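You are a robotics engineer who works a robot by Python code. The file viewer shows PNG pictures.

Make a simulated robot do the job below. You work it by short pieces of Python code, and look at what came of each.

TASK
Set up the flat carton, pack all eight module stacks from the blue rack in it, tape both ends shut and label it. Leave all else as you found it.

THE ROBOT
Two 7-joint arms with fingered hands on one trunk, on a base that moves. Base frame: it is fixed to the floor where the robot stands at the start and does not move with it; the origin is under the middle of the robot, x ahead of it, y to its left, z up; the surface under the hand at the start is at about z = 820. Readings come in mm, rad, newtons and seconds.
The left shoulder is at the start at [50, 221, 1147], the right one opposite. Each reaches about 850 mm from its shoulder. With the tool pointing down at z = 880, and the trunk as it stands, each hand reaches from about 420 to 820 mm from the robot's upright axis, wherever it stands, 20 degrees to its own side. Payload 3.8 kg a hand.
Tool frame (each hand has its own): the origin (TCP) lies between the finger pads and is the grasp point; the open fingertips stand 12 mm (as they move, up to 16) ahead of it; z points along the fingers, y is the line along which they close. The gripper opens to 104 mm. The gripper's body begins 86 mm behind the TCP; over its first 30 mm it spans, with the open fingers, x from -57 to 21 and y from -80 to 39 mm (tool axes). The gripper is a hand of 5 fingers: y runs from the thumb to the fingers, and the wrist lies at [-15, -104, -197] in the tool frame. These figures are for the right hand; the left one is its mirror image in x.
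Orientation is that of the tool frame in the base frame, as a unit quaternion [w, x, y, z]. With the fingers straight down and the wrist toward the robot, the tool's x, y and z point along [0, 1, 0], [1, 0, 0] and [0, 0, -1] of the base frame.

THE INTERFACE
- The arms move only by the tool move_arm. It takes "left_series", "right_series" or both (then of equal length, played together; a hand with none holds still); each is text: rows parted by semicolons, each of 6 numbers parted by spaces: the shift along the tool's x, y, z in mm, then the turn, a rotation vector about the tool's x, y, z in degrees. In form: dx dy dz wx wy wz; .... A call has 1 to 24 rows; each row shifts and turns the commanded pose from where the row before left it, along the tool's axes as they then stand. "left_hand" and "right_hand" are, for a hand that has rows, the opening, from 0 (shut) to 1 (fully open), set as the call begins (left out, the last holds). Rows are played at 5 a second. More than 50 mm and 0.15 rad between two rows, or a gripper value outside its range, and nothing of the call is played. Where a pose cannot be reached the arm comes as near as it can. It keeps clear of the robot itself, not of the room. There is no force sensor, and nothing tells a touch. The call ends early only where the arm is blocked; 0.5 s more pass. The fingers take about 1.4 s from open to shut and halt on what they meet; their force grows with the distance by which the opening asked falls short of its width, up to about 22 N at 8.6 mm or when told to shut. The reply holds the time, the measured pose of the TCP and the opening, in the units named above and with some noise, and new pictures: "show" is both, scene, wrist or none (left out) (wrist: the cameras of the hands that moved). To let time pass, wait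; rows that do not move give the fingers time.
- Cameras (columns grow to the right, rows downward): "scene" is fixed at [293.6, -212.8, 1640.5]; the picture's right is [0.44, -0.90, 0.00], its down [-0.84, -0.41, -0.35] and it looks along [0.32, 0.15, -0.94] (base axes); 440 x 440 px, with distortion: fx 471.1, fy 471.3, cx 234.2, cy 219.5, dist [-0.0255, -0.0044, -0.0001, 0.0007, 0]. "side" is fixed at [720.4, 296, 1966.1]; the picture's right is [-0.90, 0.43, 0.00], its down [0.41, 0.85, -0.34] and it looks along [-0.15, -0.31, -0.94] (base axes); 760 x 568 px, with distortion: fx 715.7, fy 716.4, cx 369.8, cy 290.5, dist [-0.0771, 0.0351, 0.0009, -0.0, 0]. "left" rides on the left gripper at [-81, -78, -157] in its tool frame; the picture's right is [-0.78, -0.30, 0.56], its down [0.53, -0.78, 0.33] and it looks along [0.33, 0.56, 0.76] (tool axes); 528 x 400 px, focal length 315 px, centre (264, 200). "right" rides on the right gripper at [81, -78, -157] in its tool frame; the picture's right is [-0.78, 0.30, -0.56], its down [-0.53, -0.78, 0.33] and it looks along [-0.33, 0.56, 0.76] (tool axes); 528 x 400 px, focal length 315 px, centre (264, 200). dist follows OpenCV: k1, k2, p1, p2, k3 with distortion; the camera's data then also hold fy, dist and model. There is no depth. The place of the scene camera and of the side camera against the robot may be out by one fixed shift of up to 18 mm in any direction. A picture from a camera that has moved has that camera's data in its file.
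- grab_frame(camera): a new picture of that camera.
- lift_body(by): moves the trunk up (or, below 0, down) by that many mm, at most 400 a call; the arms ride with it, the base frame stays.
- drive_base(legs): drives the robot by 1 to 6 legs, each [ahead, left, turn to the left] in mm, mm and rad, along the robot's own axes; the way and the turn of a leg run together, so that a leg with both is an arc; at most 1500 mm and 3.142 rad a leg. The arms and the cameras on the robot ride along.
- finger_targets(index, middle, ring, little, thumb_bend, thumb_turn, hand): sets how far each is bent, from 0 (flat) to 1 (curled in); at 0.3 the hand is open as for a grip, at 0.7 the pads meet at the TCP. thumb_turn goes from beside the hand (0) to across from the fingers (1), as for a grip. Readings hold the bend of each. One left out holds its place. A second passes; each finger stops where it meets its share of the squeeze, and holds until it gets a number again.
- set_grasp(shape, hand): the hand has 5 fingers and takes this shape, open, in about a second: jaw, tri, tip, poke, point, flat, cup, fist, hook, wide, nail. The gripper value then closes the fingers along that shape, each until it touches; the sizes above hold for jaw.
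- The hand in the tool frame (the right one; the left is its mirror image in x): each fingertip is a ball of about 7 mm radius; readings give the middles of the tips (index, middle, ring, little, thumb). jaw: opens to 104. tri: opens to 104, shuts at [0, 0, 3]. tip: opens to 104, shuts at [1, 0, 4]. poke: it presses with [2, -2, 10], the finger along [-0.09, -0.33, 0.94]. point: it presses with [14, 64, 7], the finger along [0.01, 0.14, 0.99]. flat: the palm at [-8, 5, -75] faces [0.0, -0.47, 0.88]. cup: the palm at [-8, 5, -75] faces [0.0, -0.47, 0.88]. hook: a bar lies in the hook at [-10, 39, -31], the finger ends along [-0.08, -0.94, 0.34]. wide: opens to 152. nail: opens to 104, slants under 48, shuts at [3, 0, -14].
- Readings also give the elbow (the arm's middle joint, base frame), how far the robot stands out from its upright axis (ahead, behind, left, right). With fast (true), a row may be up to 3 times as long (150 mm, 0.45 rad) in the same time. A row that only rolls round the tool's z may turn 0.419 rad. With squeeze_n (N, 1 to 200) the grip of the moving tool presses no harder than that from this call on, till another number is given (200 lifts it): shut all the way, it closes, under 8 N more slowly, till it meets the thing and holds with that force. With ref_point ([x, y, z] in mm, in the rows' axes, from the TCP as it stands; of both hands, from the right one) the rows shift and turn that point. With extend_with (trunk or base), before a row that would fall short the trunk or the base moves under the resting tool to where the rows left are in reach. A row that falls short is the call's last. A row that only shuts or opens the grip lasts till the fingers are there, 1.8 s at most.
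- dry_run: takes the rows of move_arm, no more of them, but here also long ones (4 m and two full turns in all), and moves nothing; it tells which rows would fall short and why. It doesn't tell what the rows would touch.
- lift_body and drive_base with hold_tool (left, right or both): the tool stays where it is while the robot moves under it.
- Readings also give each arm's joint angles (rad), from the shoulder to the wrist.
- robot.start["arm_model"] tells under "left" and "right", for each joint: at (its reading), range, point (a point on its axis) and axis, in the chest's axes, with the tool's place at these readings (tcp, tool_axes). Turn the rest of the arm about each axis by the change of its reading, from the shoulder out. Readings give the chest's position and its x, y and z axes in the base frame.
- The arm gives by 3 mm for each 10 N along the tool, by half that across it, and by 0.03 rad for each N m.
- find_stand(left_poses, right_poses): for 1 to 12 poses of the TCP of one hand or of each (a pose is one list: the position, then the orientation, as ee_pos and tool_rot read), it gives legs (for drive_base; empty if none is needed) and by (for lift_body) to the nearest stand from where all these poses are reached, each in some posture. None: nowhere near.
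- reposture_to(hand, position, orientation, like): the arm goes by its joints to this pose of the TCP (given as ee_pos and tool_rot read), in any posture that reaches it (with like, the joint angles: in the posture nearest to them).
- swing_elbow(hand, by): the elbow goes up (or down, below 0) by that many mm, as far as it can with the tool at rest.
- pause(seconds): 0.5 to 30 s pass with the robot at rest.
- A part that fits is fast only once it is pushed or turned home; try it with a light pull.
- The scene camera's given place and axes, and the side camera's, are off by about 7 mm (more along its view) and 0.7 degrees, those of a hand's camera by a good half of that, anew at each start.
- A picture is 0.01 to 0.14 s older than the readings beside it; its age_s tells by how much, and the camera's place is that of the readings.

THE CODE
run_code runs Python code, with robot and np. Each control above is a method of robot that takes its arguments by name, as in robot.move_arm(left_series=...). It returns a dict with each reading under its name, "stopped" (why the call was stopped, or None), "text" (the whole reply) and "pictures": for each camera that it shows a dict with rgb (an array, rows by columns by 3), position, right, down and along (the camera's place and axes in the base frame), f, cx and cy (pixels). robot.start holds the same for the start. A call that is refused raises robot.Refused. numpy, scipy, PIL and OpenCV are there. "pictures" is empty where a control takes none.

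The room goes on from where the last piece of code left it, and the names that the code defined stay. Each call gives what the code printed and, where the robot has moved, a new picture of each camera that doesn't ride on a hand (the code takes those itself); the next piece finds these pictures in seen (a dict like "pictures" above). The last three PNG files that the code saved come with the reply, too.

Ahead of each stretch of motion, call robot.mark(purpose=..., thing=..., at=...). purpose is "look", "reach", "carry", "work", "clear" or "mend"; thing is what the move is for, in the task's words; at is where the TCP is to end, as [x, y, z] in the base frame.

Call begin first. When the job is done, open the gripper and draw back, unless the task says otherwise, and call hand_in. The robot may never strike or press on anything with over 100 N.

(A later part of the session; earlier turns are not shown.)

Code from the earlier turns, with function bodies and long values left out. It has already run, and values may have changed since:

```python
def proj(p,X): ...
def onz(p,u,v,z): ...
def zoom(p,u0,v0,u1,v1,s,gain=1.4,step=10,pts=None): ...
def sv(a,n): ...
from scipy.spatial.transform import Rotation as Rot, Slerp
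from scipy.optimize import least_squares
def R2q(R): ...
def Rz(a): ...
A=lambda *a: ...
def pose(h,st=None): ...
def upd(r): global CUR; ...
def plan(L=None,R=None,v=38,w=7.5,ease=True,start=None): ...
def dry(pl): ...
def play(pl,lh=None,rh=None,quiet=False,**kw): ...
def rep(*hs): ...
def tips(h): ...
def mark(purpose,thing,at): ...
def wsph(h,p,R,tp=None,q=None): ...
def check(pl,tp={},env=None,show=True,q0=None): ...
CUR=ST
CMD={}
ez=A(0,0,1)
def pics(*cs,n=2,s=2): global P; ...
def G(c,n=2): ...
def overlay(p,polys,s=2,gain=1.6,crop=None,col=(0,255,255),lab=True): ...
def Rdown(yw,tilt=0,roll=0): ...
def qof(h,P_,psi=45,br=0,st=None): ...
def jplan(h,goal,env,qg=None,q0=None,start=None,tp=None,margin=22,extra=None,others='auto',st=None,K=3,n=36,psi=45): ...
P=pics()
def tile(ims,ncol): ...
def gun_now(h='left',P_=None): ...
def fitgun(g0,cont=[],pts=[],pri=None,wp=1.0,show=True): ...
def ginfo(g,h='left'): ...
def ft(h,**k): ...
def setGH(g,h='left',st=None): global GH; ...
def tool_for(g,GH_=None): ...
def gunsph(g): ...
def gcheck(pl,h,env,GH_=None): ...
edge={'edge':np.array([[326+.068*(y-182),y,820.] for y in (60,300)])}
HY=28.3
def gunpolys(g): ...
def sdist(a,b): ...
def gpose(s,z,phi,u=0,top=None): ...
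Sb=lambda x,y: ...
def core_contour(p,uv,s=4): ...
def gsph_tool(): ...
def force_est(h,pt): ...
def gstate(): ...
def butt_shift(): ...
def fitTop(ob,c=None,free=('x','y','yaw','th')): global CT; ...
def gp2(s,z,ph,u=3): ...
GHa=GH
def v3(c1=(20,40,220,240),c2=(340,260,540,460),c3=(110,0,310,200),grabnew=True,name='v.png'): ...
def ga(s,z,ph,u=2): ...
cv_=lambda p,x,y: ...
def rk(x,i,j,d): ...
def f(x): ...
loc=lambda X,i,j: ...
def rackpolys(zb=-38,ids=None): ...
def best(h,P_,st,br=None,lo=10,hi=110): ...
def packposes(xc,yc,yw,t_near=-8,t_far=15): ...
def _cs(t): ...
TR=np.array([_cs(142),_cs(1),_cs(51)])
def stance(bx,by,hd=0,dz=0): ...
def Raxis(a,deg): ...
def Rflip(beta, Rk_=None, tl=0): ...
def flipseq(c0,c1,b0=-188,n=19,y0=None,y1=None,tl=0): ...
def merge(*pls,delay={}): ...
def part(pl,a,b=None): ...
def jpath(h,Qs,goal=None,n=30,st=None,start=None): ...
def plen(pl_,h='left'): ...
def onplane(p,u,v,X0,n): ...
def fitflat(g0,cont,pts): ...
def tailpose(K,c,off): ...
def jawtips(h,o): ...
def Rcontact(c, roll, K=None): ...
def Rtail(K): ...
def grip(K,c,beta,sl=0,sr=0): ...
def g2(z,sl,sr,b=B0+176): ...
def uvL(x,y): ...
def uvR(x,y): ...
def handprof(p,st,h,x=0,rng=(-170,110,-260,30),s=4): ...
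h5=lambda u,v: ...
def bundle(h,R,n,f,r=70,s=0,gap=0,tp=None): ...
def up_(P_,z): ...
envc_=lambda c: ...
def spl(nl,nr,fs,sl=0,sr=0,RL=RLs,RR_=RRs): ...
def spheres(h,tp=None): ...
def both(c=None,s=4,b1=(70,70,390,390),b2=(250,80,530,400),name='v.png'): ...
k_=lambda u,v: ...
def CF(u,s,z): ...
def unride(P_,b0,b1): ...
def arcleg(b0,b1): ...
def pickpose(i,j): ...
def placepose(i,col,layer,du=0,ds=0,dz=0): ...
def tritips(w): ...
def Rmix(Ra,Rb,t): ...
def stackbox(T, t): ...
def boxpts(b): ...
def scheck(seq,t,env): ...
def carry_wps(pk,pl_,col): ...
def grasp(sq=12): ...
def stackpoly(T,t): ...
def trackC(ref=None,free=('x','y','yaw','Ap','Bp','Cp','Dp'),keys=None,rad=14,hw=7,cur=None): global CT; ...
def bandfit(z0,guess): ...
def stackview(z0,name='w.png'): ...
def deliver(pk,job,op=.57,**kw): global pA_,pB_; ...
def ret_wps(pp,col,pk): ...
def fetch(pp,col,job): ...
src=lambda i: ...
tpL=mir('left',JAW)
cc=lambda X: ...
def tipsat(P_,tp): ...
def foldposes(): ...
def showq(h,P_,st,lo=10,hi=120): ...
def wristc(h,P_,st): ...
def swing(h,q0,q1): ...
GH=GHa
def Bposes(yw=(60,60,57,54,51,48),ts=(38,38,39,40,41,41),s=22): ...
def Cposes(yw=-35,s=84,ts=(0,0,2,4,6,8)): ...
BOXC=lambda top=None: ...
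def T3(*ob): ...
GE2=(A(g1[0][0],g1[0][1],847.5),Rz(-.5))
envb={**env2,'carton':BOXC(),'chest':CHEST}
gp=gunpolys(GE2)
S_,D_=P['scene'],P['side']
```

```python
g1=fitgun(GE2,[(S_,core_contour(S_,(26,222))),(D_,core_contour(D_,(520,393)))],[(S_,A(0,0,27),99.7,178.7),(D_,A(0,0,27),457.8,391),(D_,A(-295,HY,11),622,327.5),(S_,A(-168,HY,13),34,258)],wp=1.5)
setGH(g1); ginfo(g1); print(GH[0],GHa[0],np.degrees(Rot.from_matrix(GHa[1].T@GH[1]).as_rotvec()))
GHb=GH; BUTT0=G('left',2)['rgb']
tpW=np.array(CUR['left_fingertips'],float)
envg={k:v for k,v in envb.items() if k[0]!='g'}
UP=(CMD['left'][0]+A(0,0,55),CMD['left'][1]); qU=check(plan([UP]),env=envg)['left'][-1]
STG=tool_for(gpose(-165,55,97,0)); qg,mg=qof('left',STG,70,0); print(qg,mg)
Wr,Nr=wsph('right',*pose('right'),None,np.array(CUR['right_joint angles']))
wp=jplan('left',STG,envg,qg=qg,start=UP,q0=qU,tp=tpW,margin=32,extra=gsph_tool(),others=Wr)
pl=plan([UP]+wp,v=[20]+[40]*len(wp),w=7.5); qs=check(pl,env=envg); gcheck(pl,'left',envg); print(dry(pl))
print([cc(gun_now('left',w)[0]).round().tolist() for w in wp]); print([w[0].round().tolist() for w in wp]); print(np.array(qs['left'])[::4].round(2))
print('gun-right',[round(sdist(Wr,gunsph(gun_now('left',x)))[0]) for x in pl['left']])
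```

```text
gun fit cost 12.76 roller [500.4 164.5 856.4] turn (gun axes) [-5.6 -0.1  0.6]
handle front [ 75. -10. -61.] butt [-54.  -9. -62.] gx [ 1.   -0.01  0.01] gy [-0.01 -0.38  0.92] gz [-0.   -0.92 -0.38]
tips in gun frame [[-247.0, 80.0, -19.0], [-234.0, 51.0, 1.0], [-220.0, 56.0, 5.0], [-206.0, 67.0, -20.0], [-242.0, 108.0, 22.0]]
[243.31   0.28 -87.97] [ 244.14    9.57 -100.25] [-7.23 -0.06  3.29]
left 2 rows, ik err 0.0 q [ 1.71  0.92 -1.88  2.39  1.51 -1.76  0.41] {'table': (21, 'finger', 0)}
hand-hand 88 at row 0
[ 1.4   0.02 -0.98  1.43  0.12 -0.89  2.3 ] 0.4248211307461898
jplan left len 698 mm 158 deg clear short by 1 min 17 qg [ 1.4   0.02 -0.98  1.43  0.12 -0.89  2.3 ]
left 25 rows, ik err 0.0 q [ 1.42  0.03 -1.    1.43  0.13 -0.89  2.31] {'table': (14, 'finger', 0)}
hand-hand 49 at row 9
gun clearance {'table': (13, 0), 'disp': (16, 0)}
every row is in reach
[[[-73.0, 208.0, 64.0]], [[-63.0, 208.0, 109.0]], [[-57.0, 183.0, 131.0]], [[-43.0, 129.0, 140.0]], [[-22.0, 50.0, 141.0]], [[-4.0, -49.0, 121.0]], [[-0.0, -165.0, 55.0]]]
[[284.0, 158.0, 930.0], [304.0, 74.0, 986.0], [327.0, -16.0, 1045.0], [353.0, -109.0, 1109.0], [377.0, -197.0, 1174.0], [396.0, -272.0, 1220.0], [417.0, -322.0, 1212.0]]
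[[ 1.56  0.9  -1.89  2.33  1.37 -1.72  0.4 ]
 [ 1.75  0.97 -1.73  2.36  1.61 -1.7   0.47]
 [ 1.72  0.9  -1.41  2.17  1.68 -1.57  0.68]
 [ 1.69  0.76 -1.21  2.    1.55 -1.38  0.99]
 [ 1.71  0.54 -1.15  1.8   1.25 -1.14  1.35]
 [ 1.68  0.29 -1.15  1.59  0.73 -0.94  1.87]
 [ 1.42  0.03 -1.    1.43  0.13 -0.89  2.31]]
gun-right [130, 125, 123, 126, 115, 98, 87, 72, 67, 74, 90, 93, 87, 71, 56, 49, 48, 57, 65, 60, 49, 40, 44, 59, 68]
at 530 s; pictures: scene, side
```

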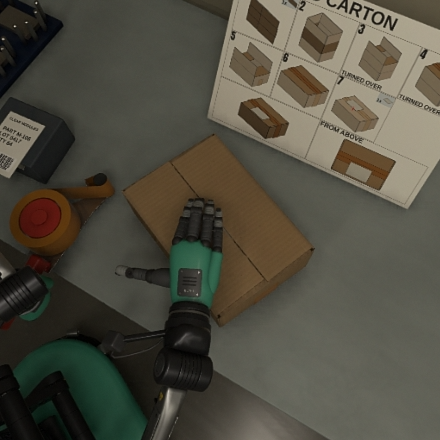

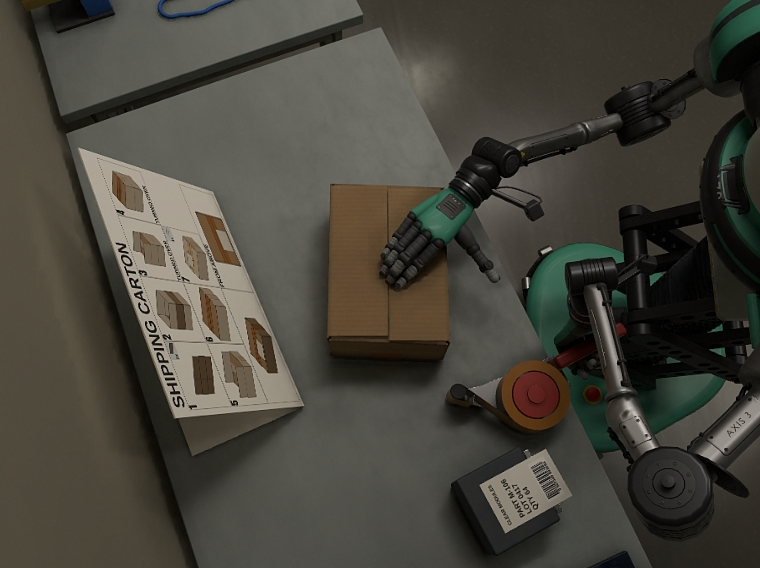

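```python
END=tool_for(gpose(-167,-34,100,0))
pl=plan([UP]+wp+[END],v=[20]+[40]*len(wp)+[22],w=7.5); qs=check(pl,env=envg); gcheck(pl,'left',envg); d=dry(pl); print(d); assert 'every' in d
mark('carry','tape gun',END[0]); play(pl); gstate(); print(np.round(CUR['left_fingertips']).tolist(),CUR['left_elbow'],butt_shift()); print(cc(tips('right')).round(1).tolist())
pics(n=3); gp=gunpolys(gun_now())
sv(tile([overlay(P['scene'],gp,4,1.8,(190,200,440,440)),overlay(P['side'],gp,4,1.8,(290,20,540,260))],2),'v.png'); sv(overlay(P['right'],gp,2,1.6),'w.png')
```

```text
left 29 rows, ik err 0.2 q [ 1.24  0.02 -1.05  1.41 -0.06 -0.81  2.35] {'table': (14, 'finger', 0)}
hand-hand 50 at row 8
gun clearance {'table': (14, 0), 'disp': (16, 0), 'carton': (22, 28)}
every row is in reach
left t=537.3 pos [ 410.4 -335.  1117.9] err [-0.13 -0.17  1.48] rot err [-0.18  0.    0.14] w 61.1 bend [0.98, 0.96, 0.93, 0.77, 0.33, 0.99] q [ 1.44  0.1  -1.3   1.41  0.   -0.81  2.63]
roller u,s,z [  -0.  -167.9  -32.9] phi 99.8 axis [1. 0. 0.] M(u,s,z) [-0.09 -0.04  0.08] Fperp [ 0.2 -0.1  0.1]
[[-4.0, -9.0, -55.0], [11.0, -14.0, -52.0], [22.0, -22.0, -49.0], [37.0, -5.0, -22.0], [0.0, -59.0, 2.0]] [348.1, 189.9, 1073.4] [    nan     nan -3569.9]
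[[-16.0, 45.6, 3.1], [-3.7, 35.6, 3.1], [5.6, 24.9, 5.3], [7.1, 0.7, 16.0], [-167.3, 25.6, -11.7]]
at 537 s; pictures: scene, side, v.png, w.png
```

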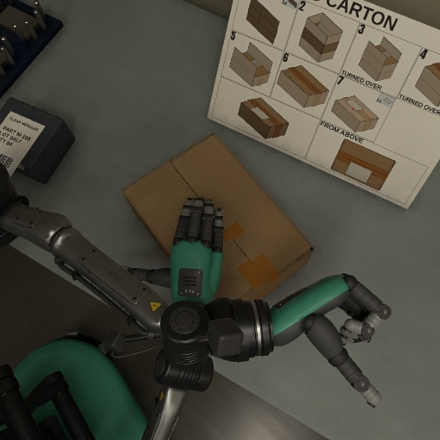

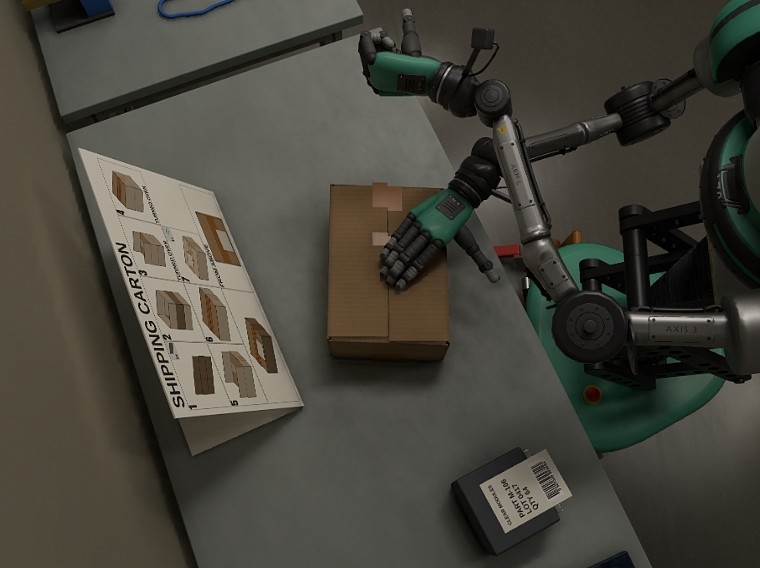

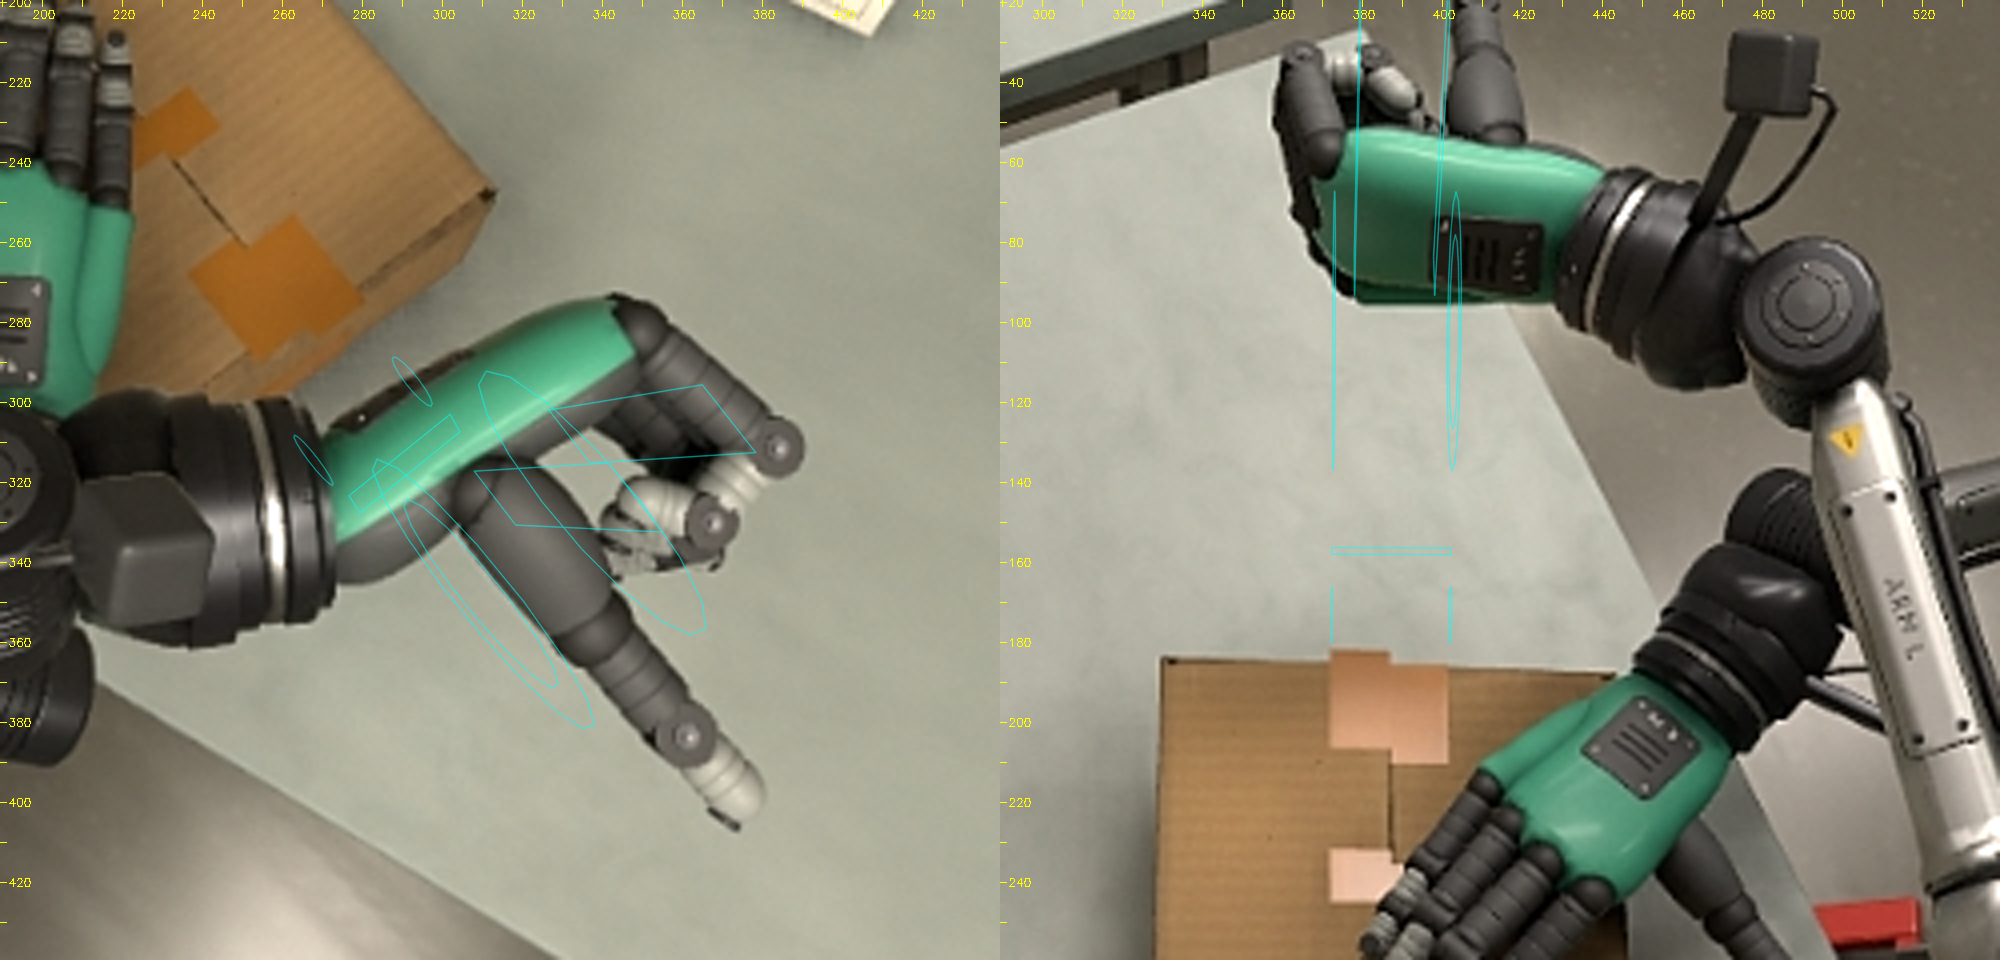

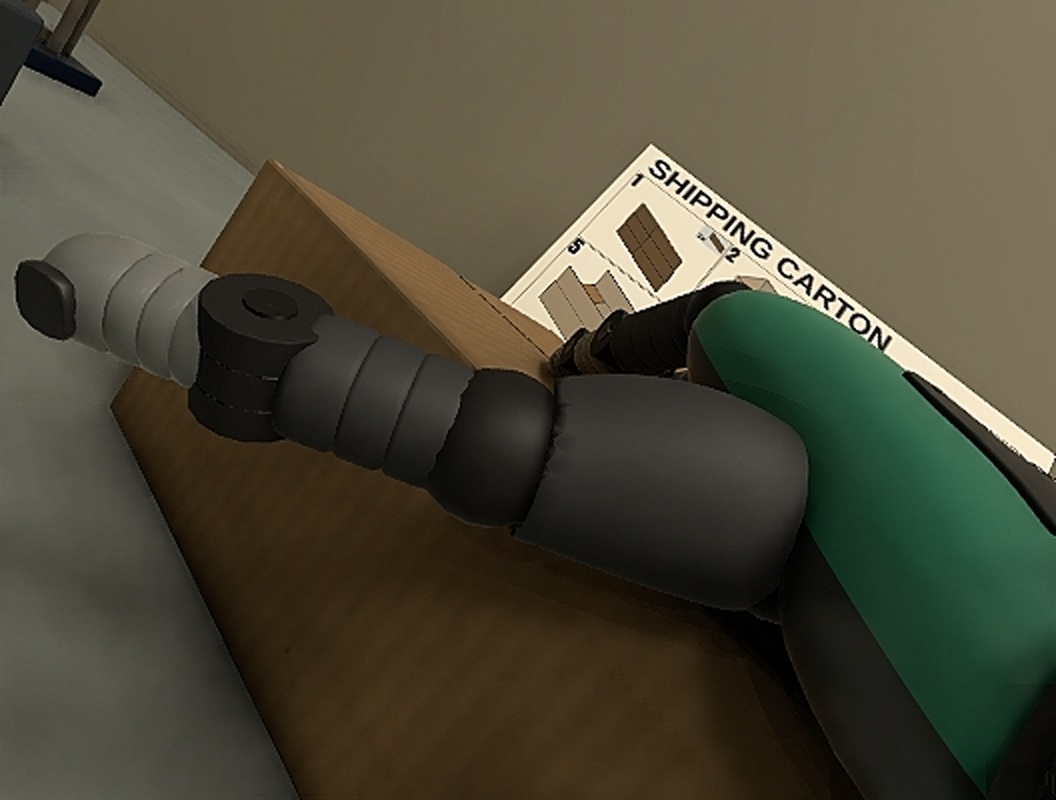

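```python
pics(n=6)
sv(tile([zoom(P['side'],470,190,630,330,7,2.6),zoom(P['scene'],60,280,260,440,5,2.6)],2),'v.png'); sv(zoom(P['left'],0,0,528,400,2,2.0),'w.png')
print(CUR['text'])
```

```text
time_s: 537.3
left_ee_pos: [410.4, -335.0, 1117.9]
left_tool_rot: [0.461, 0.574, 0.503, -0.453]
left_width: 61.1
left_shape: fingers
left_bend: [0.98, 0.96, 0.93, 0.77, 0.33, 0.99]
left_fingertips: [[-4.1, -9.4, -55.3], [10.9, -13.5, -51.9], [22.3, -22.1, -48.7], [36.6, -5.3, -21.7], [0.5, -59.3, 1.9]]
left_joint angles: [1.443, 0.098, -1.297, 1.408, 0.002, -0.813, 2.632]
left_elbow: [348.1, 189.9, 1073.4]
right_ee_pos: [473.5, -32.1, 890.1]
right_tool_rot: [0.2, 0.515, 0.779, 0.298]
right_width: 136.9
right_shape: fingers
right_bend: [0.28, 0.28, 0.28, 0.31, 0.33, 0.13]
right_fingertips: [[3.0, 61.1, 2.6], [-12.8, 61.5, 3.0], [-26.9, 61.4, 0.1], [-43.9, 55.7, -19.4], [104.3, -33.3, -63.3]]
right_joint angles: [0.447, 0.136, -0.499, 1.745, -2.281, 0.658, 2.588]
right_elbow: [-27.8, -136.1, 873.7]
left joints allow a turn about the tool's z of: [0.873, -2.269]
trunk travel left (down, up): [-224.0, 233.0]
robot x, y, heading: [-55.5, 160.8, -0.503]
stands out: [662.0, 357.0, 340.0, 356.0]
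chest position: [-42.6, 154.6, 1149.9]
chest axes: [[0.8667, -0.4781, -0.1422], [0.483, 0.8756, -0.0002], [0.1247, -0.0685, 0.9898]]
at 537 s; pictures: w.png
```

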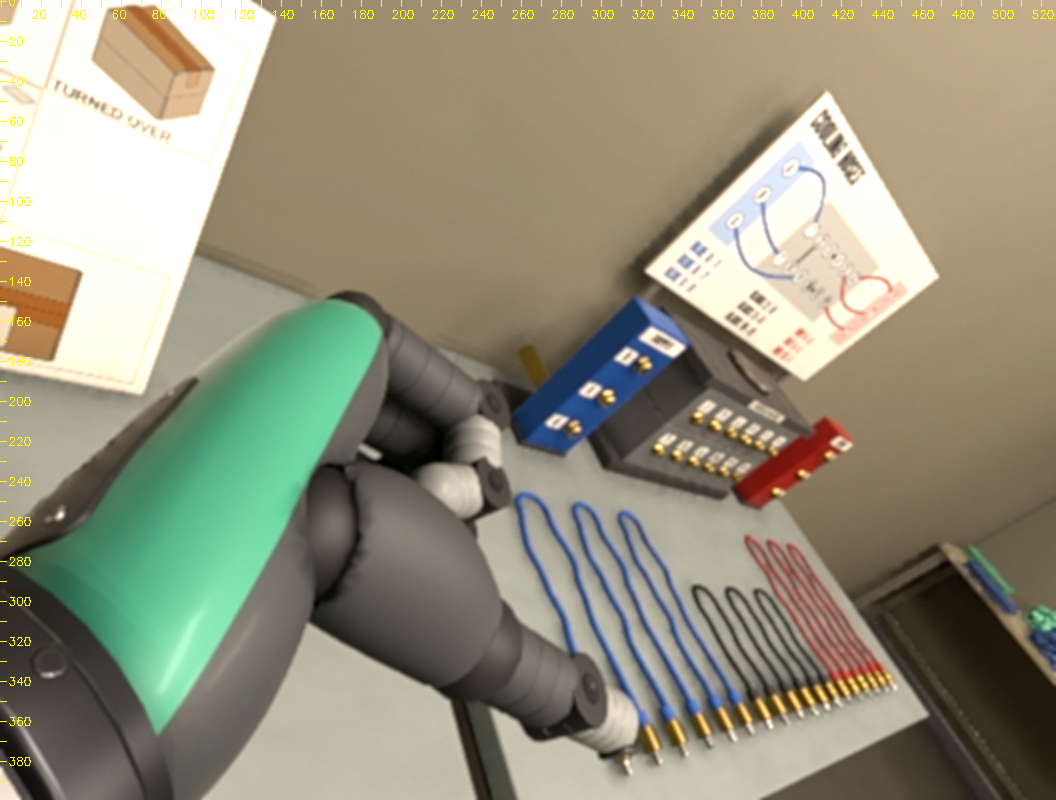

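View /workdir/runs/start0/v.png

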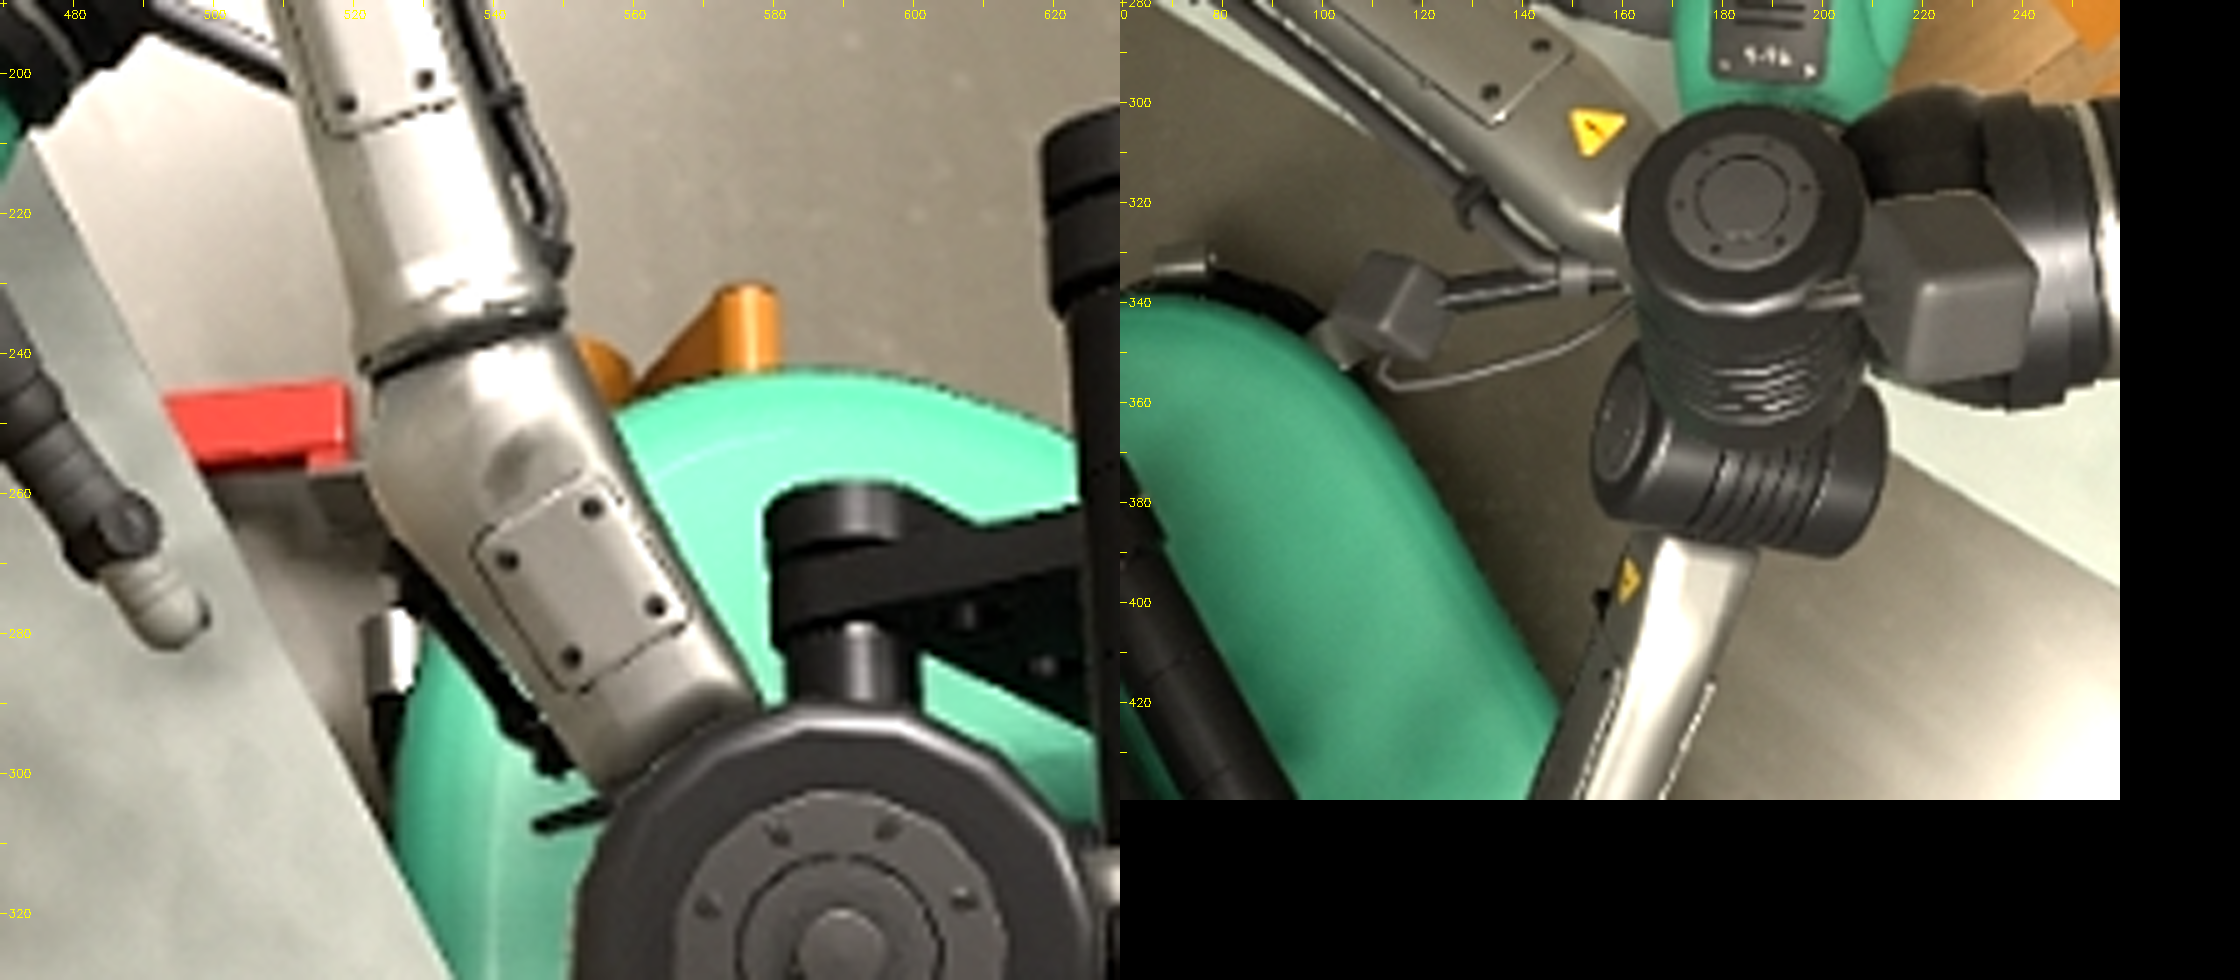

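View /workdir/runs/start0/w.png

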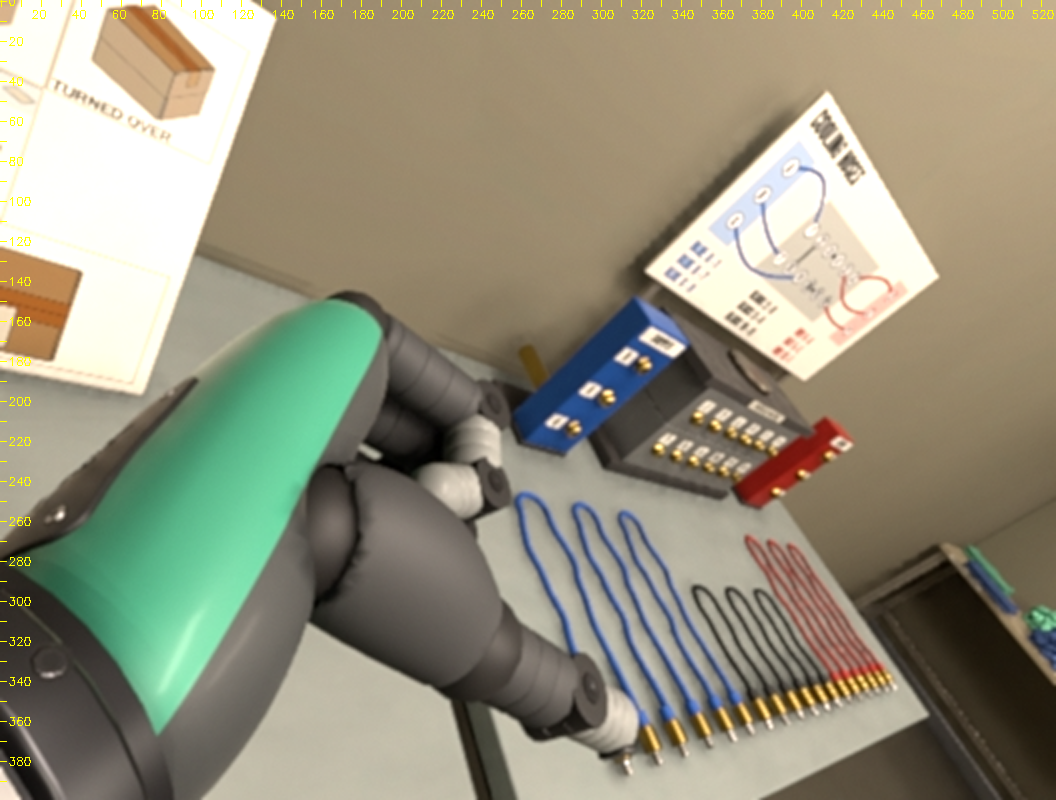

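```python
D_,S_=P['side'],P['scene']
bx,by,bh=CUR['robot x, y, heading']; Rb=Rz(np.degrees(bh)); loc=lambda X:((np.atleast_2d(X)-A(bx,by,0))@Rb).round()
for nm,uv in (('roller end',(576.5,230.5)),('roll edge',(555,238.5)),('handle front',(519,249)),('handle at table edge',(495,251)),('plate',(518,256.5))):
    print(nm,[(np.round(onz(D_,*uv,z)).tolist(),loc(onz(D_,*uv,z))[0,:2].tolist()) for z in (15,60,110)])
# base outline
for z in (150,200,250):
    print(z,'side',[loc(onz(D_,u,v,z))[0,:2].tolist() for u,v in ((620,251),(600,244),(580,242.5),(560,248),(530,280),(526,300),(535,340),(597,450),(640,447),(700,410))])
    print(z,'scene',[loc(onz(S_,u,v,z))[0,:2].tolist() for u,v in ((20,360),(45,342),(70,338),(95,347),(115,368),(135,400),(146,420))])
print(TR); print(stance(0,0,0,-224))
print(robot.find_stand(right_poses=[[200,-200,100]+list(R2q(Rdown(60,0)))])['text'])
print(robot.find_stand(right_poses=[[200,-200,70]+list(R2q(Rdown(60,-25)))])['text'])
print(robot.find_stand(right_poses=[[200,-200,40]+list(R2q(Rdown(60,-25)))])['text'])
```

```text
roller end [([-226.0, -208.0, 15.0], [29.0, -405.0]), ([-204.0, -197.0, 60.0], [42.0, -385.0]), ([-179.0, -184.0, 110.0], [57.0, -361.0])]
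roll edge [([-153.0, -214.0, 15.0], [95.0, -376.0]), ([-133.0, -202.0, 60.0], [107.0, -355.0]), ([-111.0, -189.0, 110.0], [120.0, -333.0])]
handle front [([-39.0, -232.0, 15.0], [204.0, -336.0]), ([-21.0, -219.0, 60.0], [213.0, -317.0]), ([-2.0, -206.0, 110.0], [224.0, -295.0])]
handle at table edge [([29.0, -257.0, 15.0], [275.0, -325.0]), ([45.0, -244.0, 60.0], [283.0, -306.0]), ([62.0, -230.0, 110.0], [292.0, -285.0])]
plate [([-24.0, -212.0, 15.0], [207.0, -312.0]), ([-7.0, -200.0, 60.0], [217.0, -293.0]), ([12.0, -187.0, 110.0], [227.0, -272.0])]
150 side [[-50.0, -288.0], [5.0, -306.0], [61.0, -307.0], [118.0, -287.0], [204.0, -189.0], [216.0, -131.0], [195.0, -21.0], [43.0, 259.0], [-68.0, 246.0], [-232.0, 145.0]]
150 scene [[-15.0, 303.0], [73.0, 307.0], [143.0, 273.0], [194.0, 205.0], [214.0, 117.0], [217.0, 4.0], [215.0, -61.0]]
200 side [[-31.0, -266.0], [22.0, -284.0], [77.0, -285.0], [132.0, -266.0], [215.0, -170.0], [227.0, -114.0], [206.0, -7.0], [59.0, 265.0], [-49.0, 253.0], [-209.0, 155.0]]
200 scene [[2.0, 287.0], [87.0, 291.0], [155.0, 259.0], [204.0, 193.0], [223.0, 107.0], [226.0, -2.0], [224.0, -65.0]]
250 side [[-13.0, -245.0], [39.0, -261.0], [92.0, -263.0], [145.0, -244.0], [226.0, -151.0], [238.0, -96.0], [218.0, 8.0], [75.0, 272.0], [-30.0, 260.0], [-185.0, 165.0]]
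250 scene [[18.0, 272.0], [101.0, 276.0], [166.0, 244.0], [214.0, 181.0], [232.0, 98.0], [235.0, -7.0], [233.0, -68.0]]
[[  48.3  1043.1    16.33]
 [  10.4  1152.1     8.11]
 [ -20.3  1255.9     2.58]]
{'chest position': [np.float64(93.99080028202424), np.float64(0.0), np.float64(930.2544466127707)], 'chest axes': [[0.8864448063564943, 0.0, -0.4628343173140876], [0.0, 1.0, 0.0], [0.4628343173140876, 0.0, 0.8864448063564943]]}
legs: None
by: None
legs: None
by: None
legs: None
by: None
at 537 s; pictures: scene, side
```

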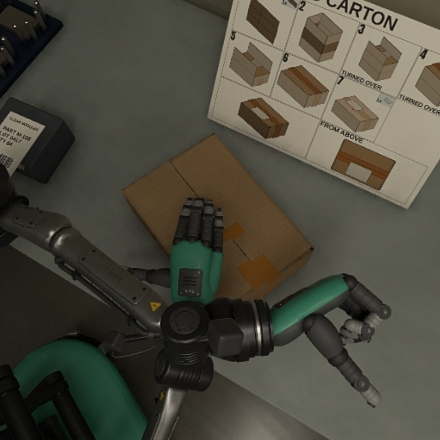

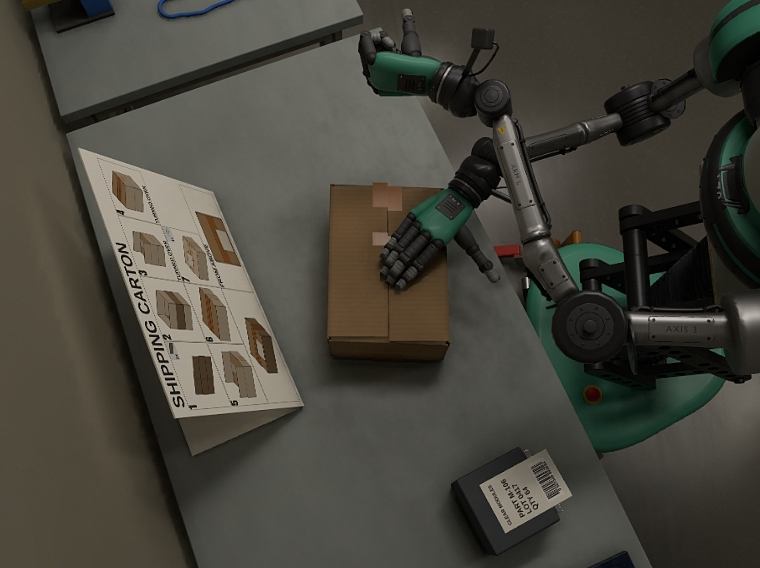

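```python
print(proj(S_,np.array([[-200,-200,60],[-130,-210,60],[-20,-220,50],[100,-260,20]])))
def fs(p,R,h='right'):
    r=robot.find_stand(**{h+'_poses':[[float(x) for x in p]+[float(x) for x in R2q(R)]]}); return r['text'].replace('\n',' ')
for z in (400,300,250,200,160,130,110):
    print(z,[fs((-100,-240,z),Rdown(yw,t)) for yw,t in ((60,-25),(-30,-25),(-120,-25))])
```

```text
[[161.44 554.47]
 [176.15 531.31]
 [197.14 494.25]
 [227.49 459.72]]
400 ['legs: [] by: -100.0', 'legs: [] by: -100.0', 'legs: [] by: -100.0']
300 ['legs: [] by: -200.0', 'legs: [] by: -200.0', 'legs: [] by: -200.0']
250 ['legs: [] by: -200.0', 'legs: [] by: -200.0', 'legs: [] by: -200.0']
200 ['legs: [] by: -200.0', 'legs: [] by: -200.0', 'legs: [] by: -200.0']
160 ['legs: [] by: -200.0', 'legs: [] by: -200.0', 'legs: [] by: -200.0']
130 ['legs: [] by: -200.0', 'legs: [] by: -200.0', 'legs: [] by: -200.0']
110 ['legs: [[-75.0, -675.0, 0.0], [0.0, 0.0, 1.571]] by: -200.0', 'legs: [[-225.0, -525.0, 0.0], [0.0, 0.0, 1.047]] by: -200.0', 'legs: [] by: -200.0']
at 537 s; pictures: scene, side
```

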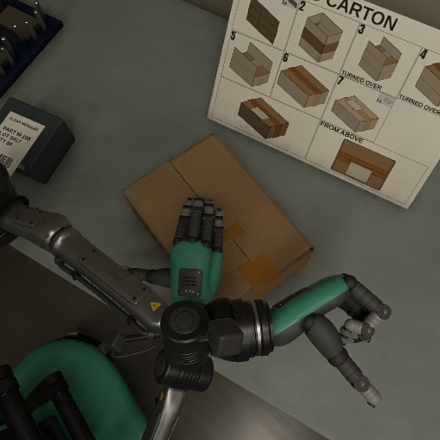

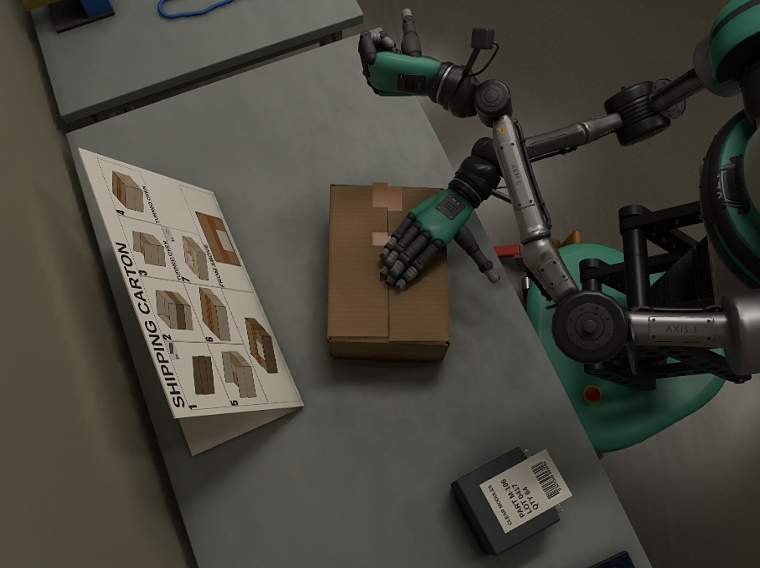

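```python
LN=tool_for(gpose(235,75,90,-70)); print(LN[0]); showq('left',LN,CUR)
mid=tool_for(gpose(-20,95,95,-20))
pl=plan([tool_for(gpose(-140,45,99,-5)),mid,LN],v=42,w=7); qs=check(pl,dict(left=tpL),envg); d=dry(pl); print(d); assert 'every' in d
mark('mend','tape gun',LN[0]); r=play(pl)
r=upd(robot.set_grasp(shape='jaw',hand='left')); rep('left')
pics(n=8)
sv(zoom(P['side'],470,200,620,310,11,2.4),'v.png'); sv(tile([zoom(P['scene'],190,200,330,340,7,1.9),zoom(P['side'],330,160,460,290,7,1.9)],2),'w.png')
```

```text
[ 542.57   93.65 1243.65]
    br0 m0.43 psi 12 [0.67, 0.62, 0.2, 2.09, 1.11, -1.05, 1.45] | br1 m0.43 psi 12 [0.67, 0.62, 0.2, 2.09, -2.03, 1.05, -1.69]
left 14 rows, ik err 0.3 q [ 2.08  1.53 -1.68  2.09  1.32 -0.23  1.94] {}
hand-hand 84 at row 0
every row is in reach
left t=541.5 pos [ 545.1   90.7 1244.6] err [ 2.53 -2.95  0.95] rot err [ 0.1  -0.31  0.14] w 65.3 bend [1.0, 0.96, 0.93, 0.77, 0.33, 0.99] q [ 1.42  1.51 -1.01  2.08  1.3  -0.26  1.93]
left t=542.4 pos [ 544.9   91.  1241.9] err [ 2.33 -2.65 -1.75] rot err [ 0.1  -0.31  0.14] w 94.9 bend [0.33, 0.32, 0.31, 0.33, 0.34, 0.97] q [ 1.42  1.51 -1.01  2.08  1.31 -0.26  1.92]
at 548 s; pictures: scene, side, v.png, w.png
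```

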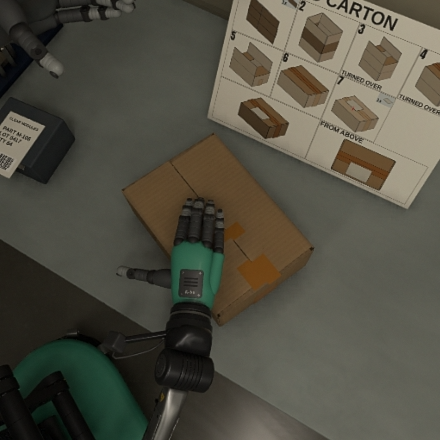

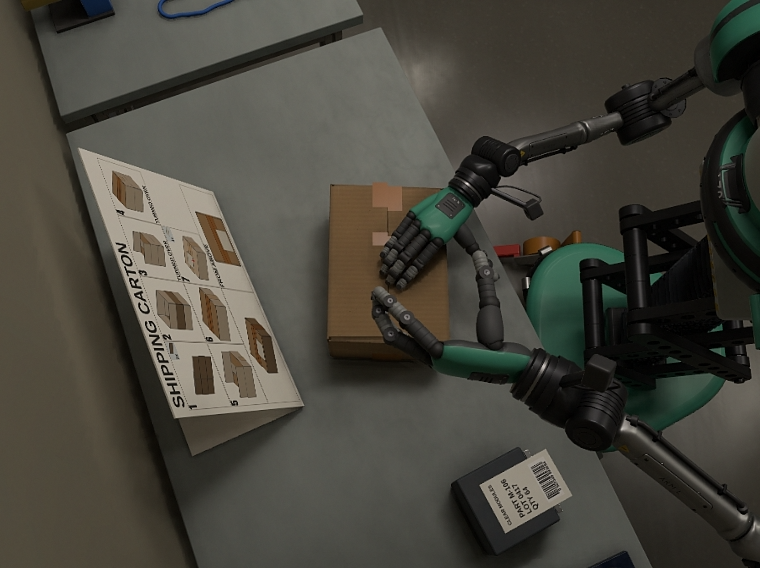

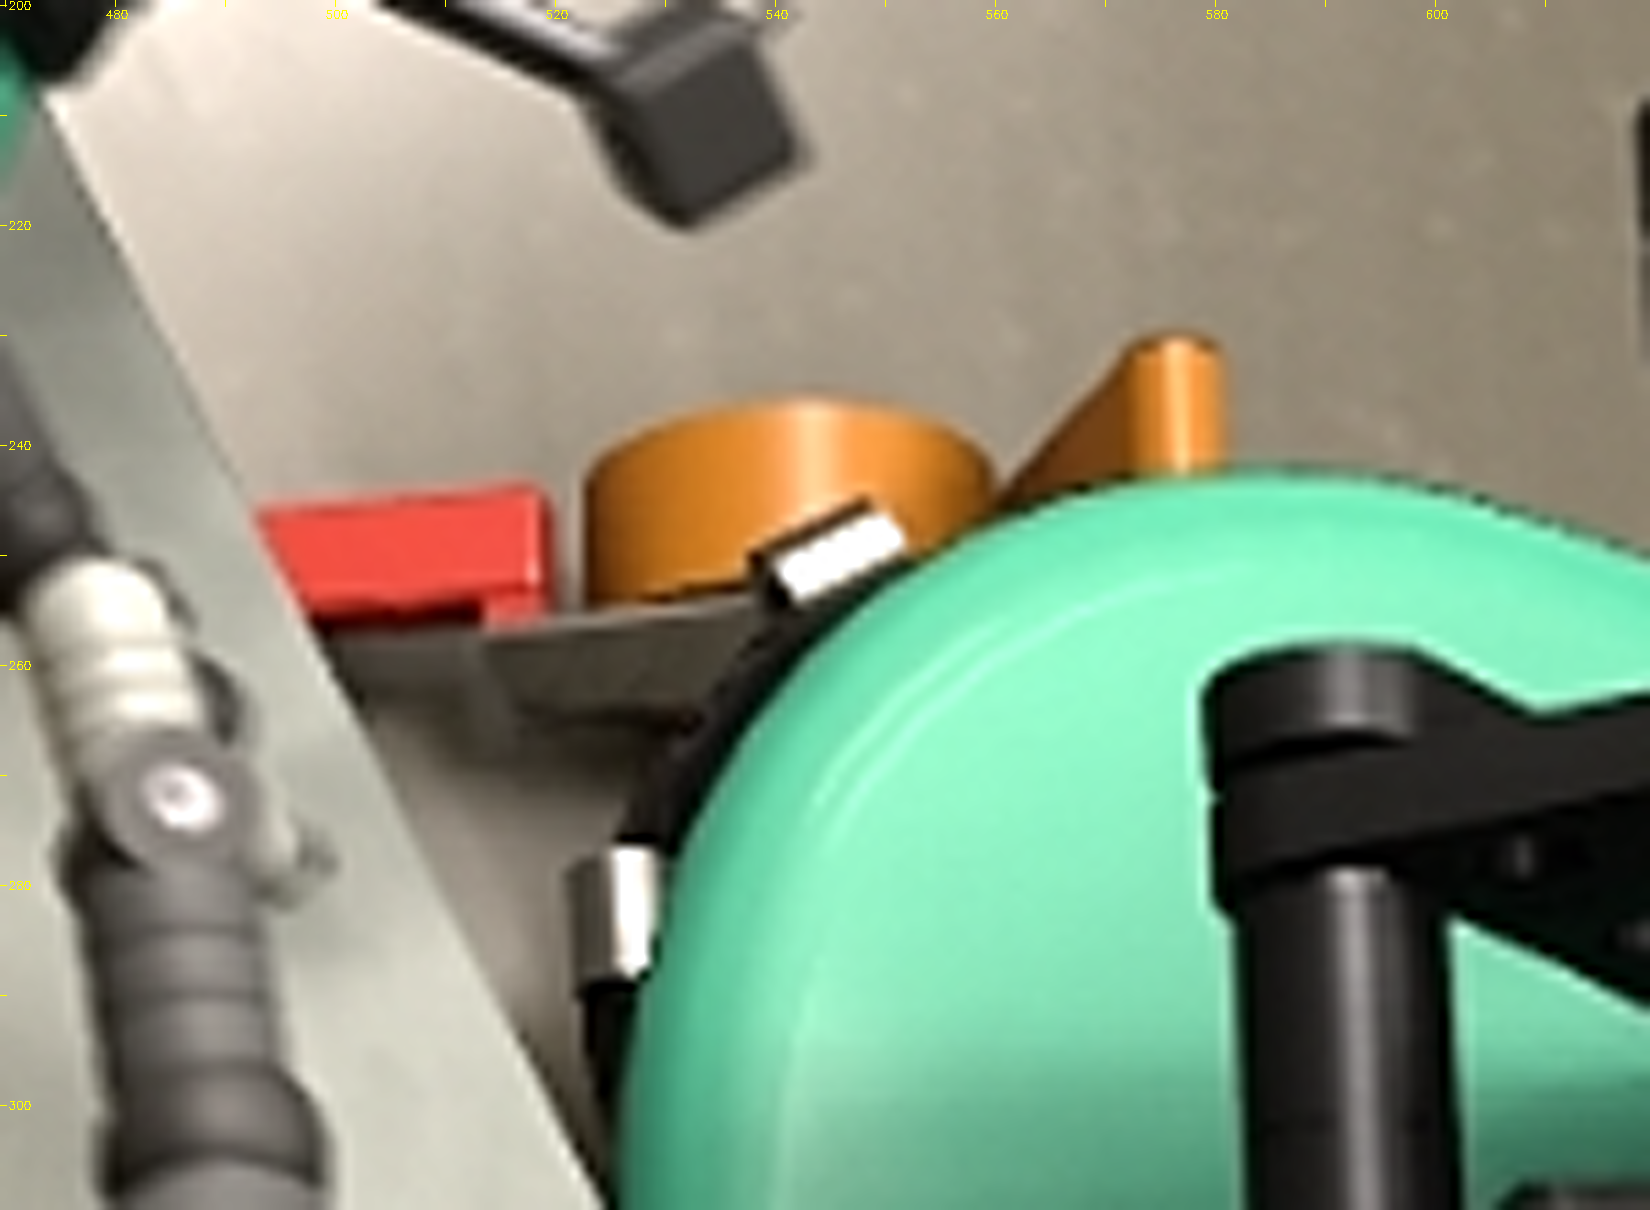

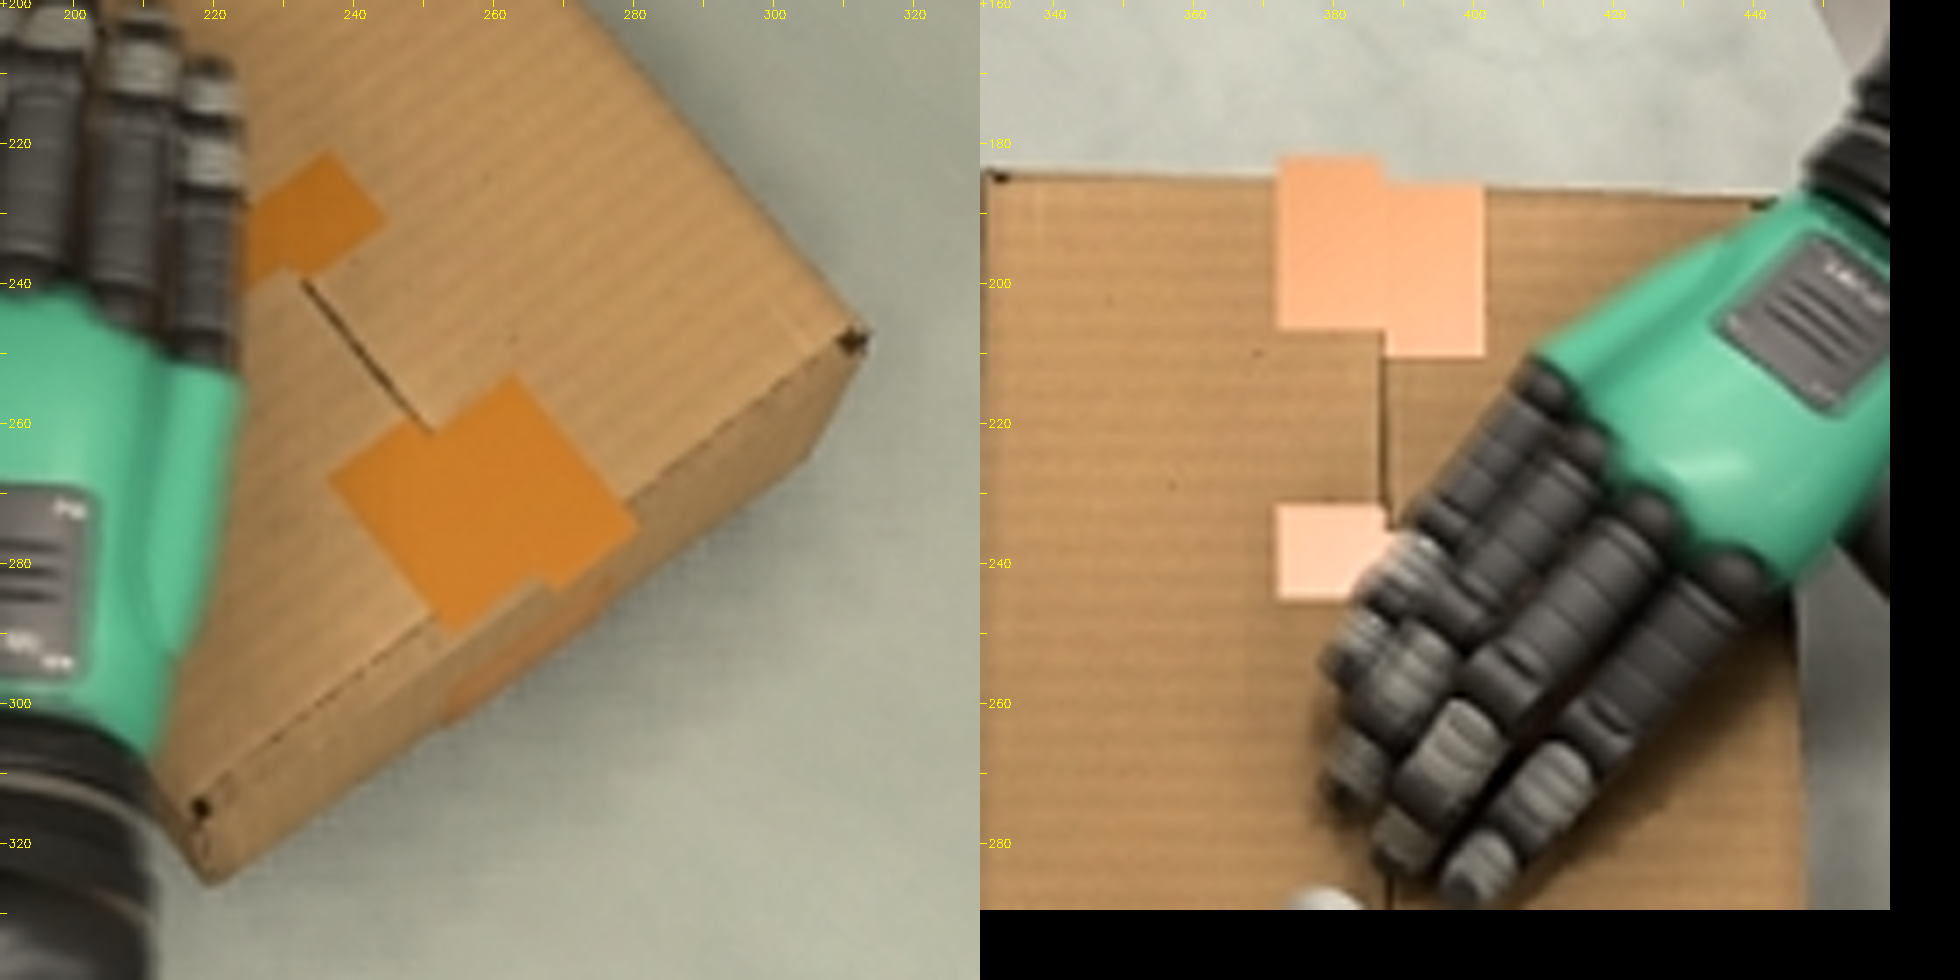

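```python
def gstand(x,y,yw,pit=22.4,lean_=0):
    # roll centre over (x,y); gx heading yw (deg), raised by pit; gy down
    h=Rz(yw)@A(1,0,0); gx=h*np.cos(np.radians(pit))+ez*np.sin(np.radians(pit)); gy=h*np.sin(np.radians(pit))-ez*np.cos(np.radians(pit)); R=np.array([gx,gy,np.cross(gx,gy)]).T
    R=Rot.from_rotvec(h*np.radians(lean_)).as_matrix()@R
    return (A(x,y,54.5)-R@A(-106.7,58.3,0),R)
D_=P['side']; t=np.linspace(0,2*np.pi,180)
def circ(g,c,r,z): return np.stack([c[0]+r*np.cos(t),c[1]+r*np.sin(t),np.full(len(t),z)],1)@g[1].T+g[0]
def res(x):
    g=gstand(*x); a=proj(D_,circ(g,(-106.7,58.3),54.5,24)); b=proj(D_,circ(g,(0,0),12.5,25))
    hd=proj(D_,np.array([[-168,18.3,13],[-230,18.3,13]])@g[1].T+g[0])
    return [a[:,0].min()-522.7,a[:,0].max()-560,a[:,1].min()-235.8,b[:,0].max()-580.7,b[:,0].min()-571.5,b[:,1].min()-230,hd[0,0]-518,hd[0,1]-243.7,np.interp(494,hd[::-1,0],hd[::-1,1])-246]
s=least_squares(res,[-100,-220,160,22.4]); print(s.x,s.fun.round(1)); GFL=gstand(*s.x); print(GFL[0],loc(GFL[0]),loc(A(s.x[0],s.x[1],0)),loc(GFL[0]+GFL[1]@A(-297,28,0)))
sv(overlay(D_,gunpolys(GFL),9,2.2,(470,200,620,310)),'v.png')
```

```text
[ -79.2  -186.15  150.56   22.73] [-0.4  0.5  0.2  0.1  0.1 -0.2 -0.3  0.1 -0.2]
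[-145.3  -148.85  149.49] [[  71. -315.  149.]] [[ 146. -315.    0.]] [[ 334. -317.    9.]]
at 548 s; pictures: v.png
```

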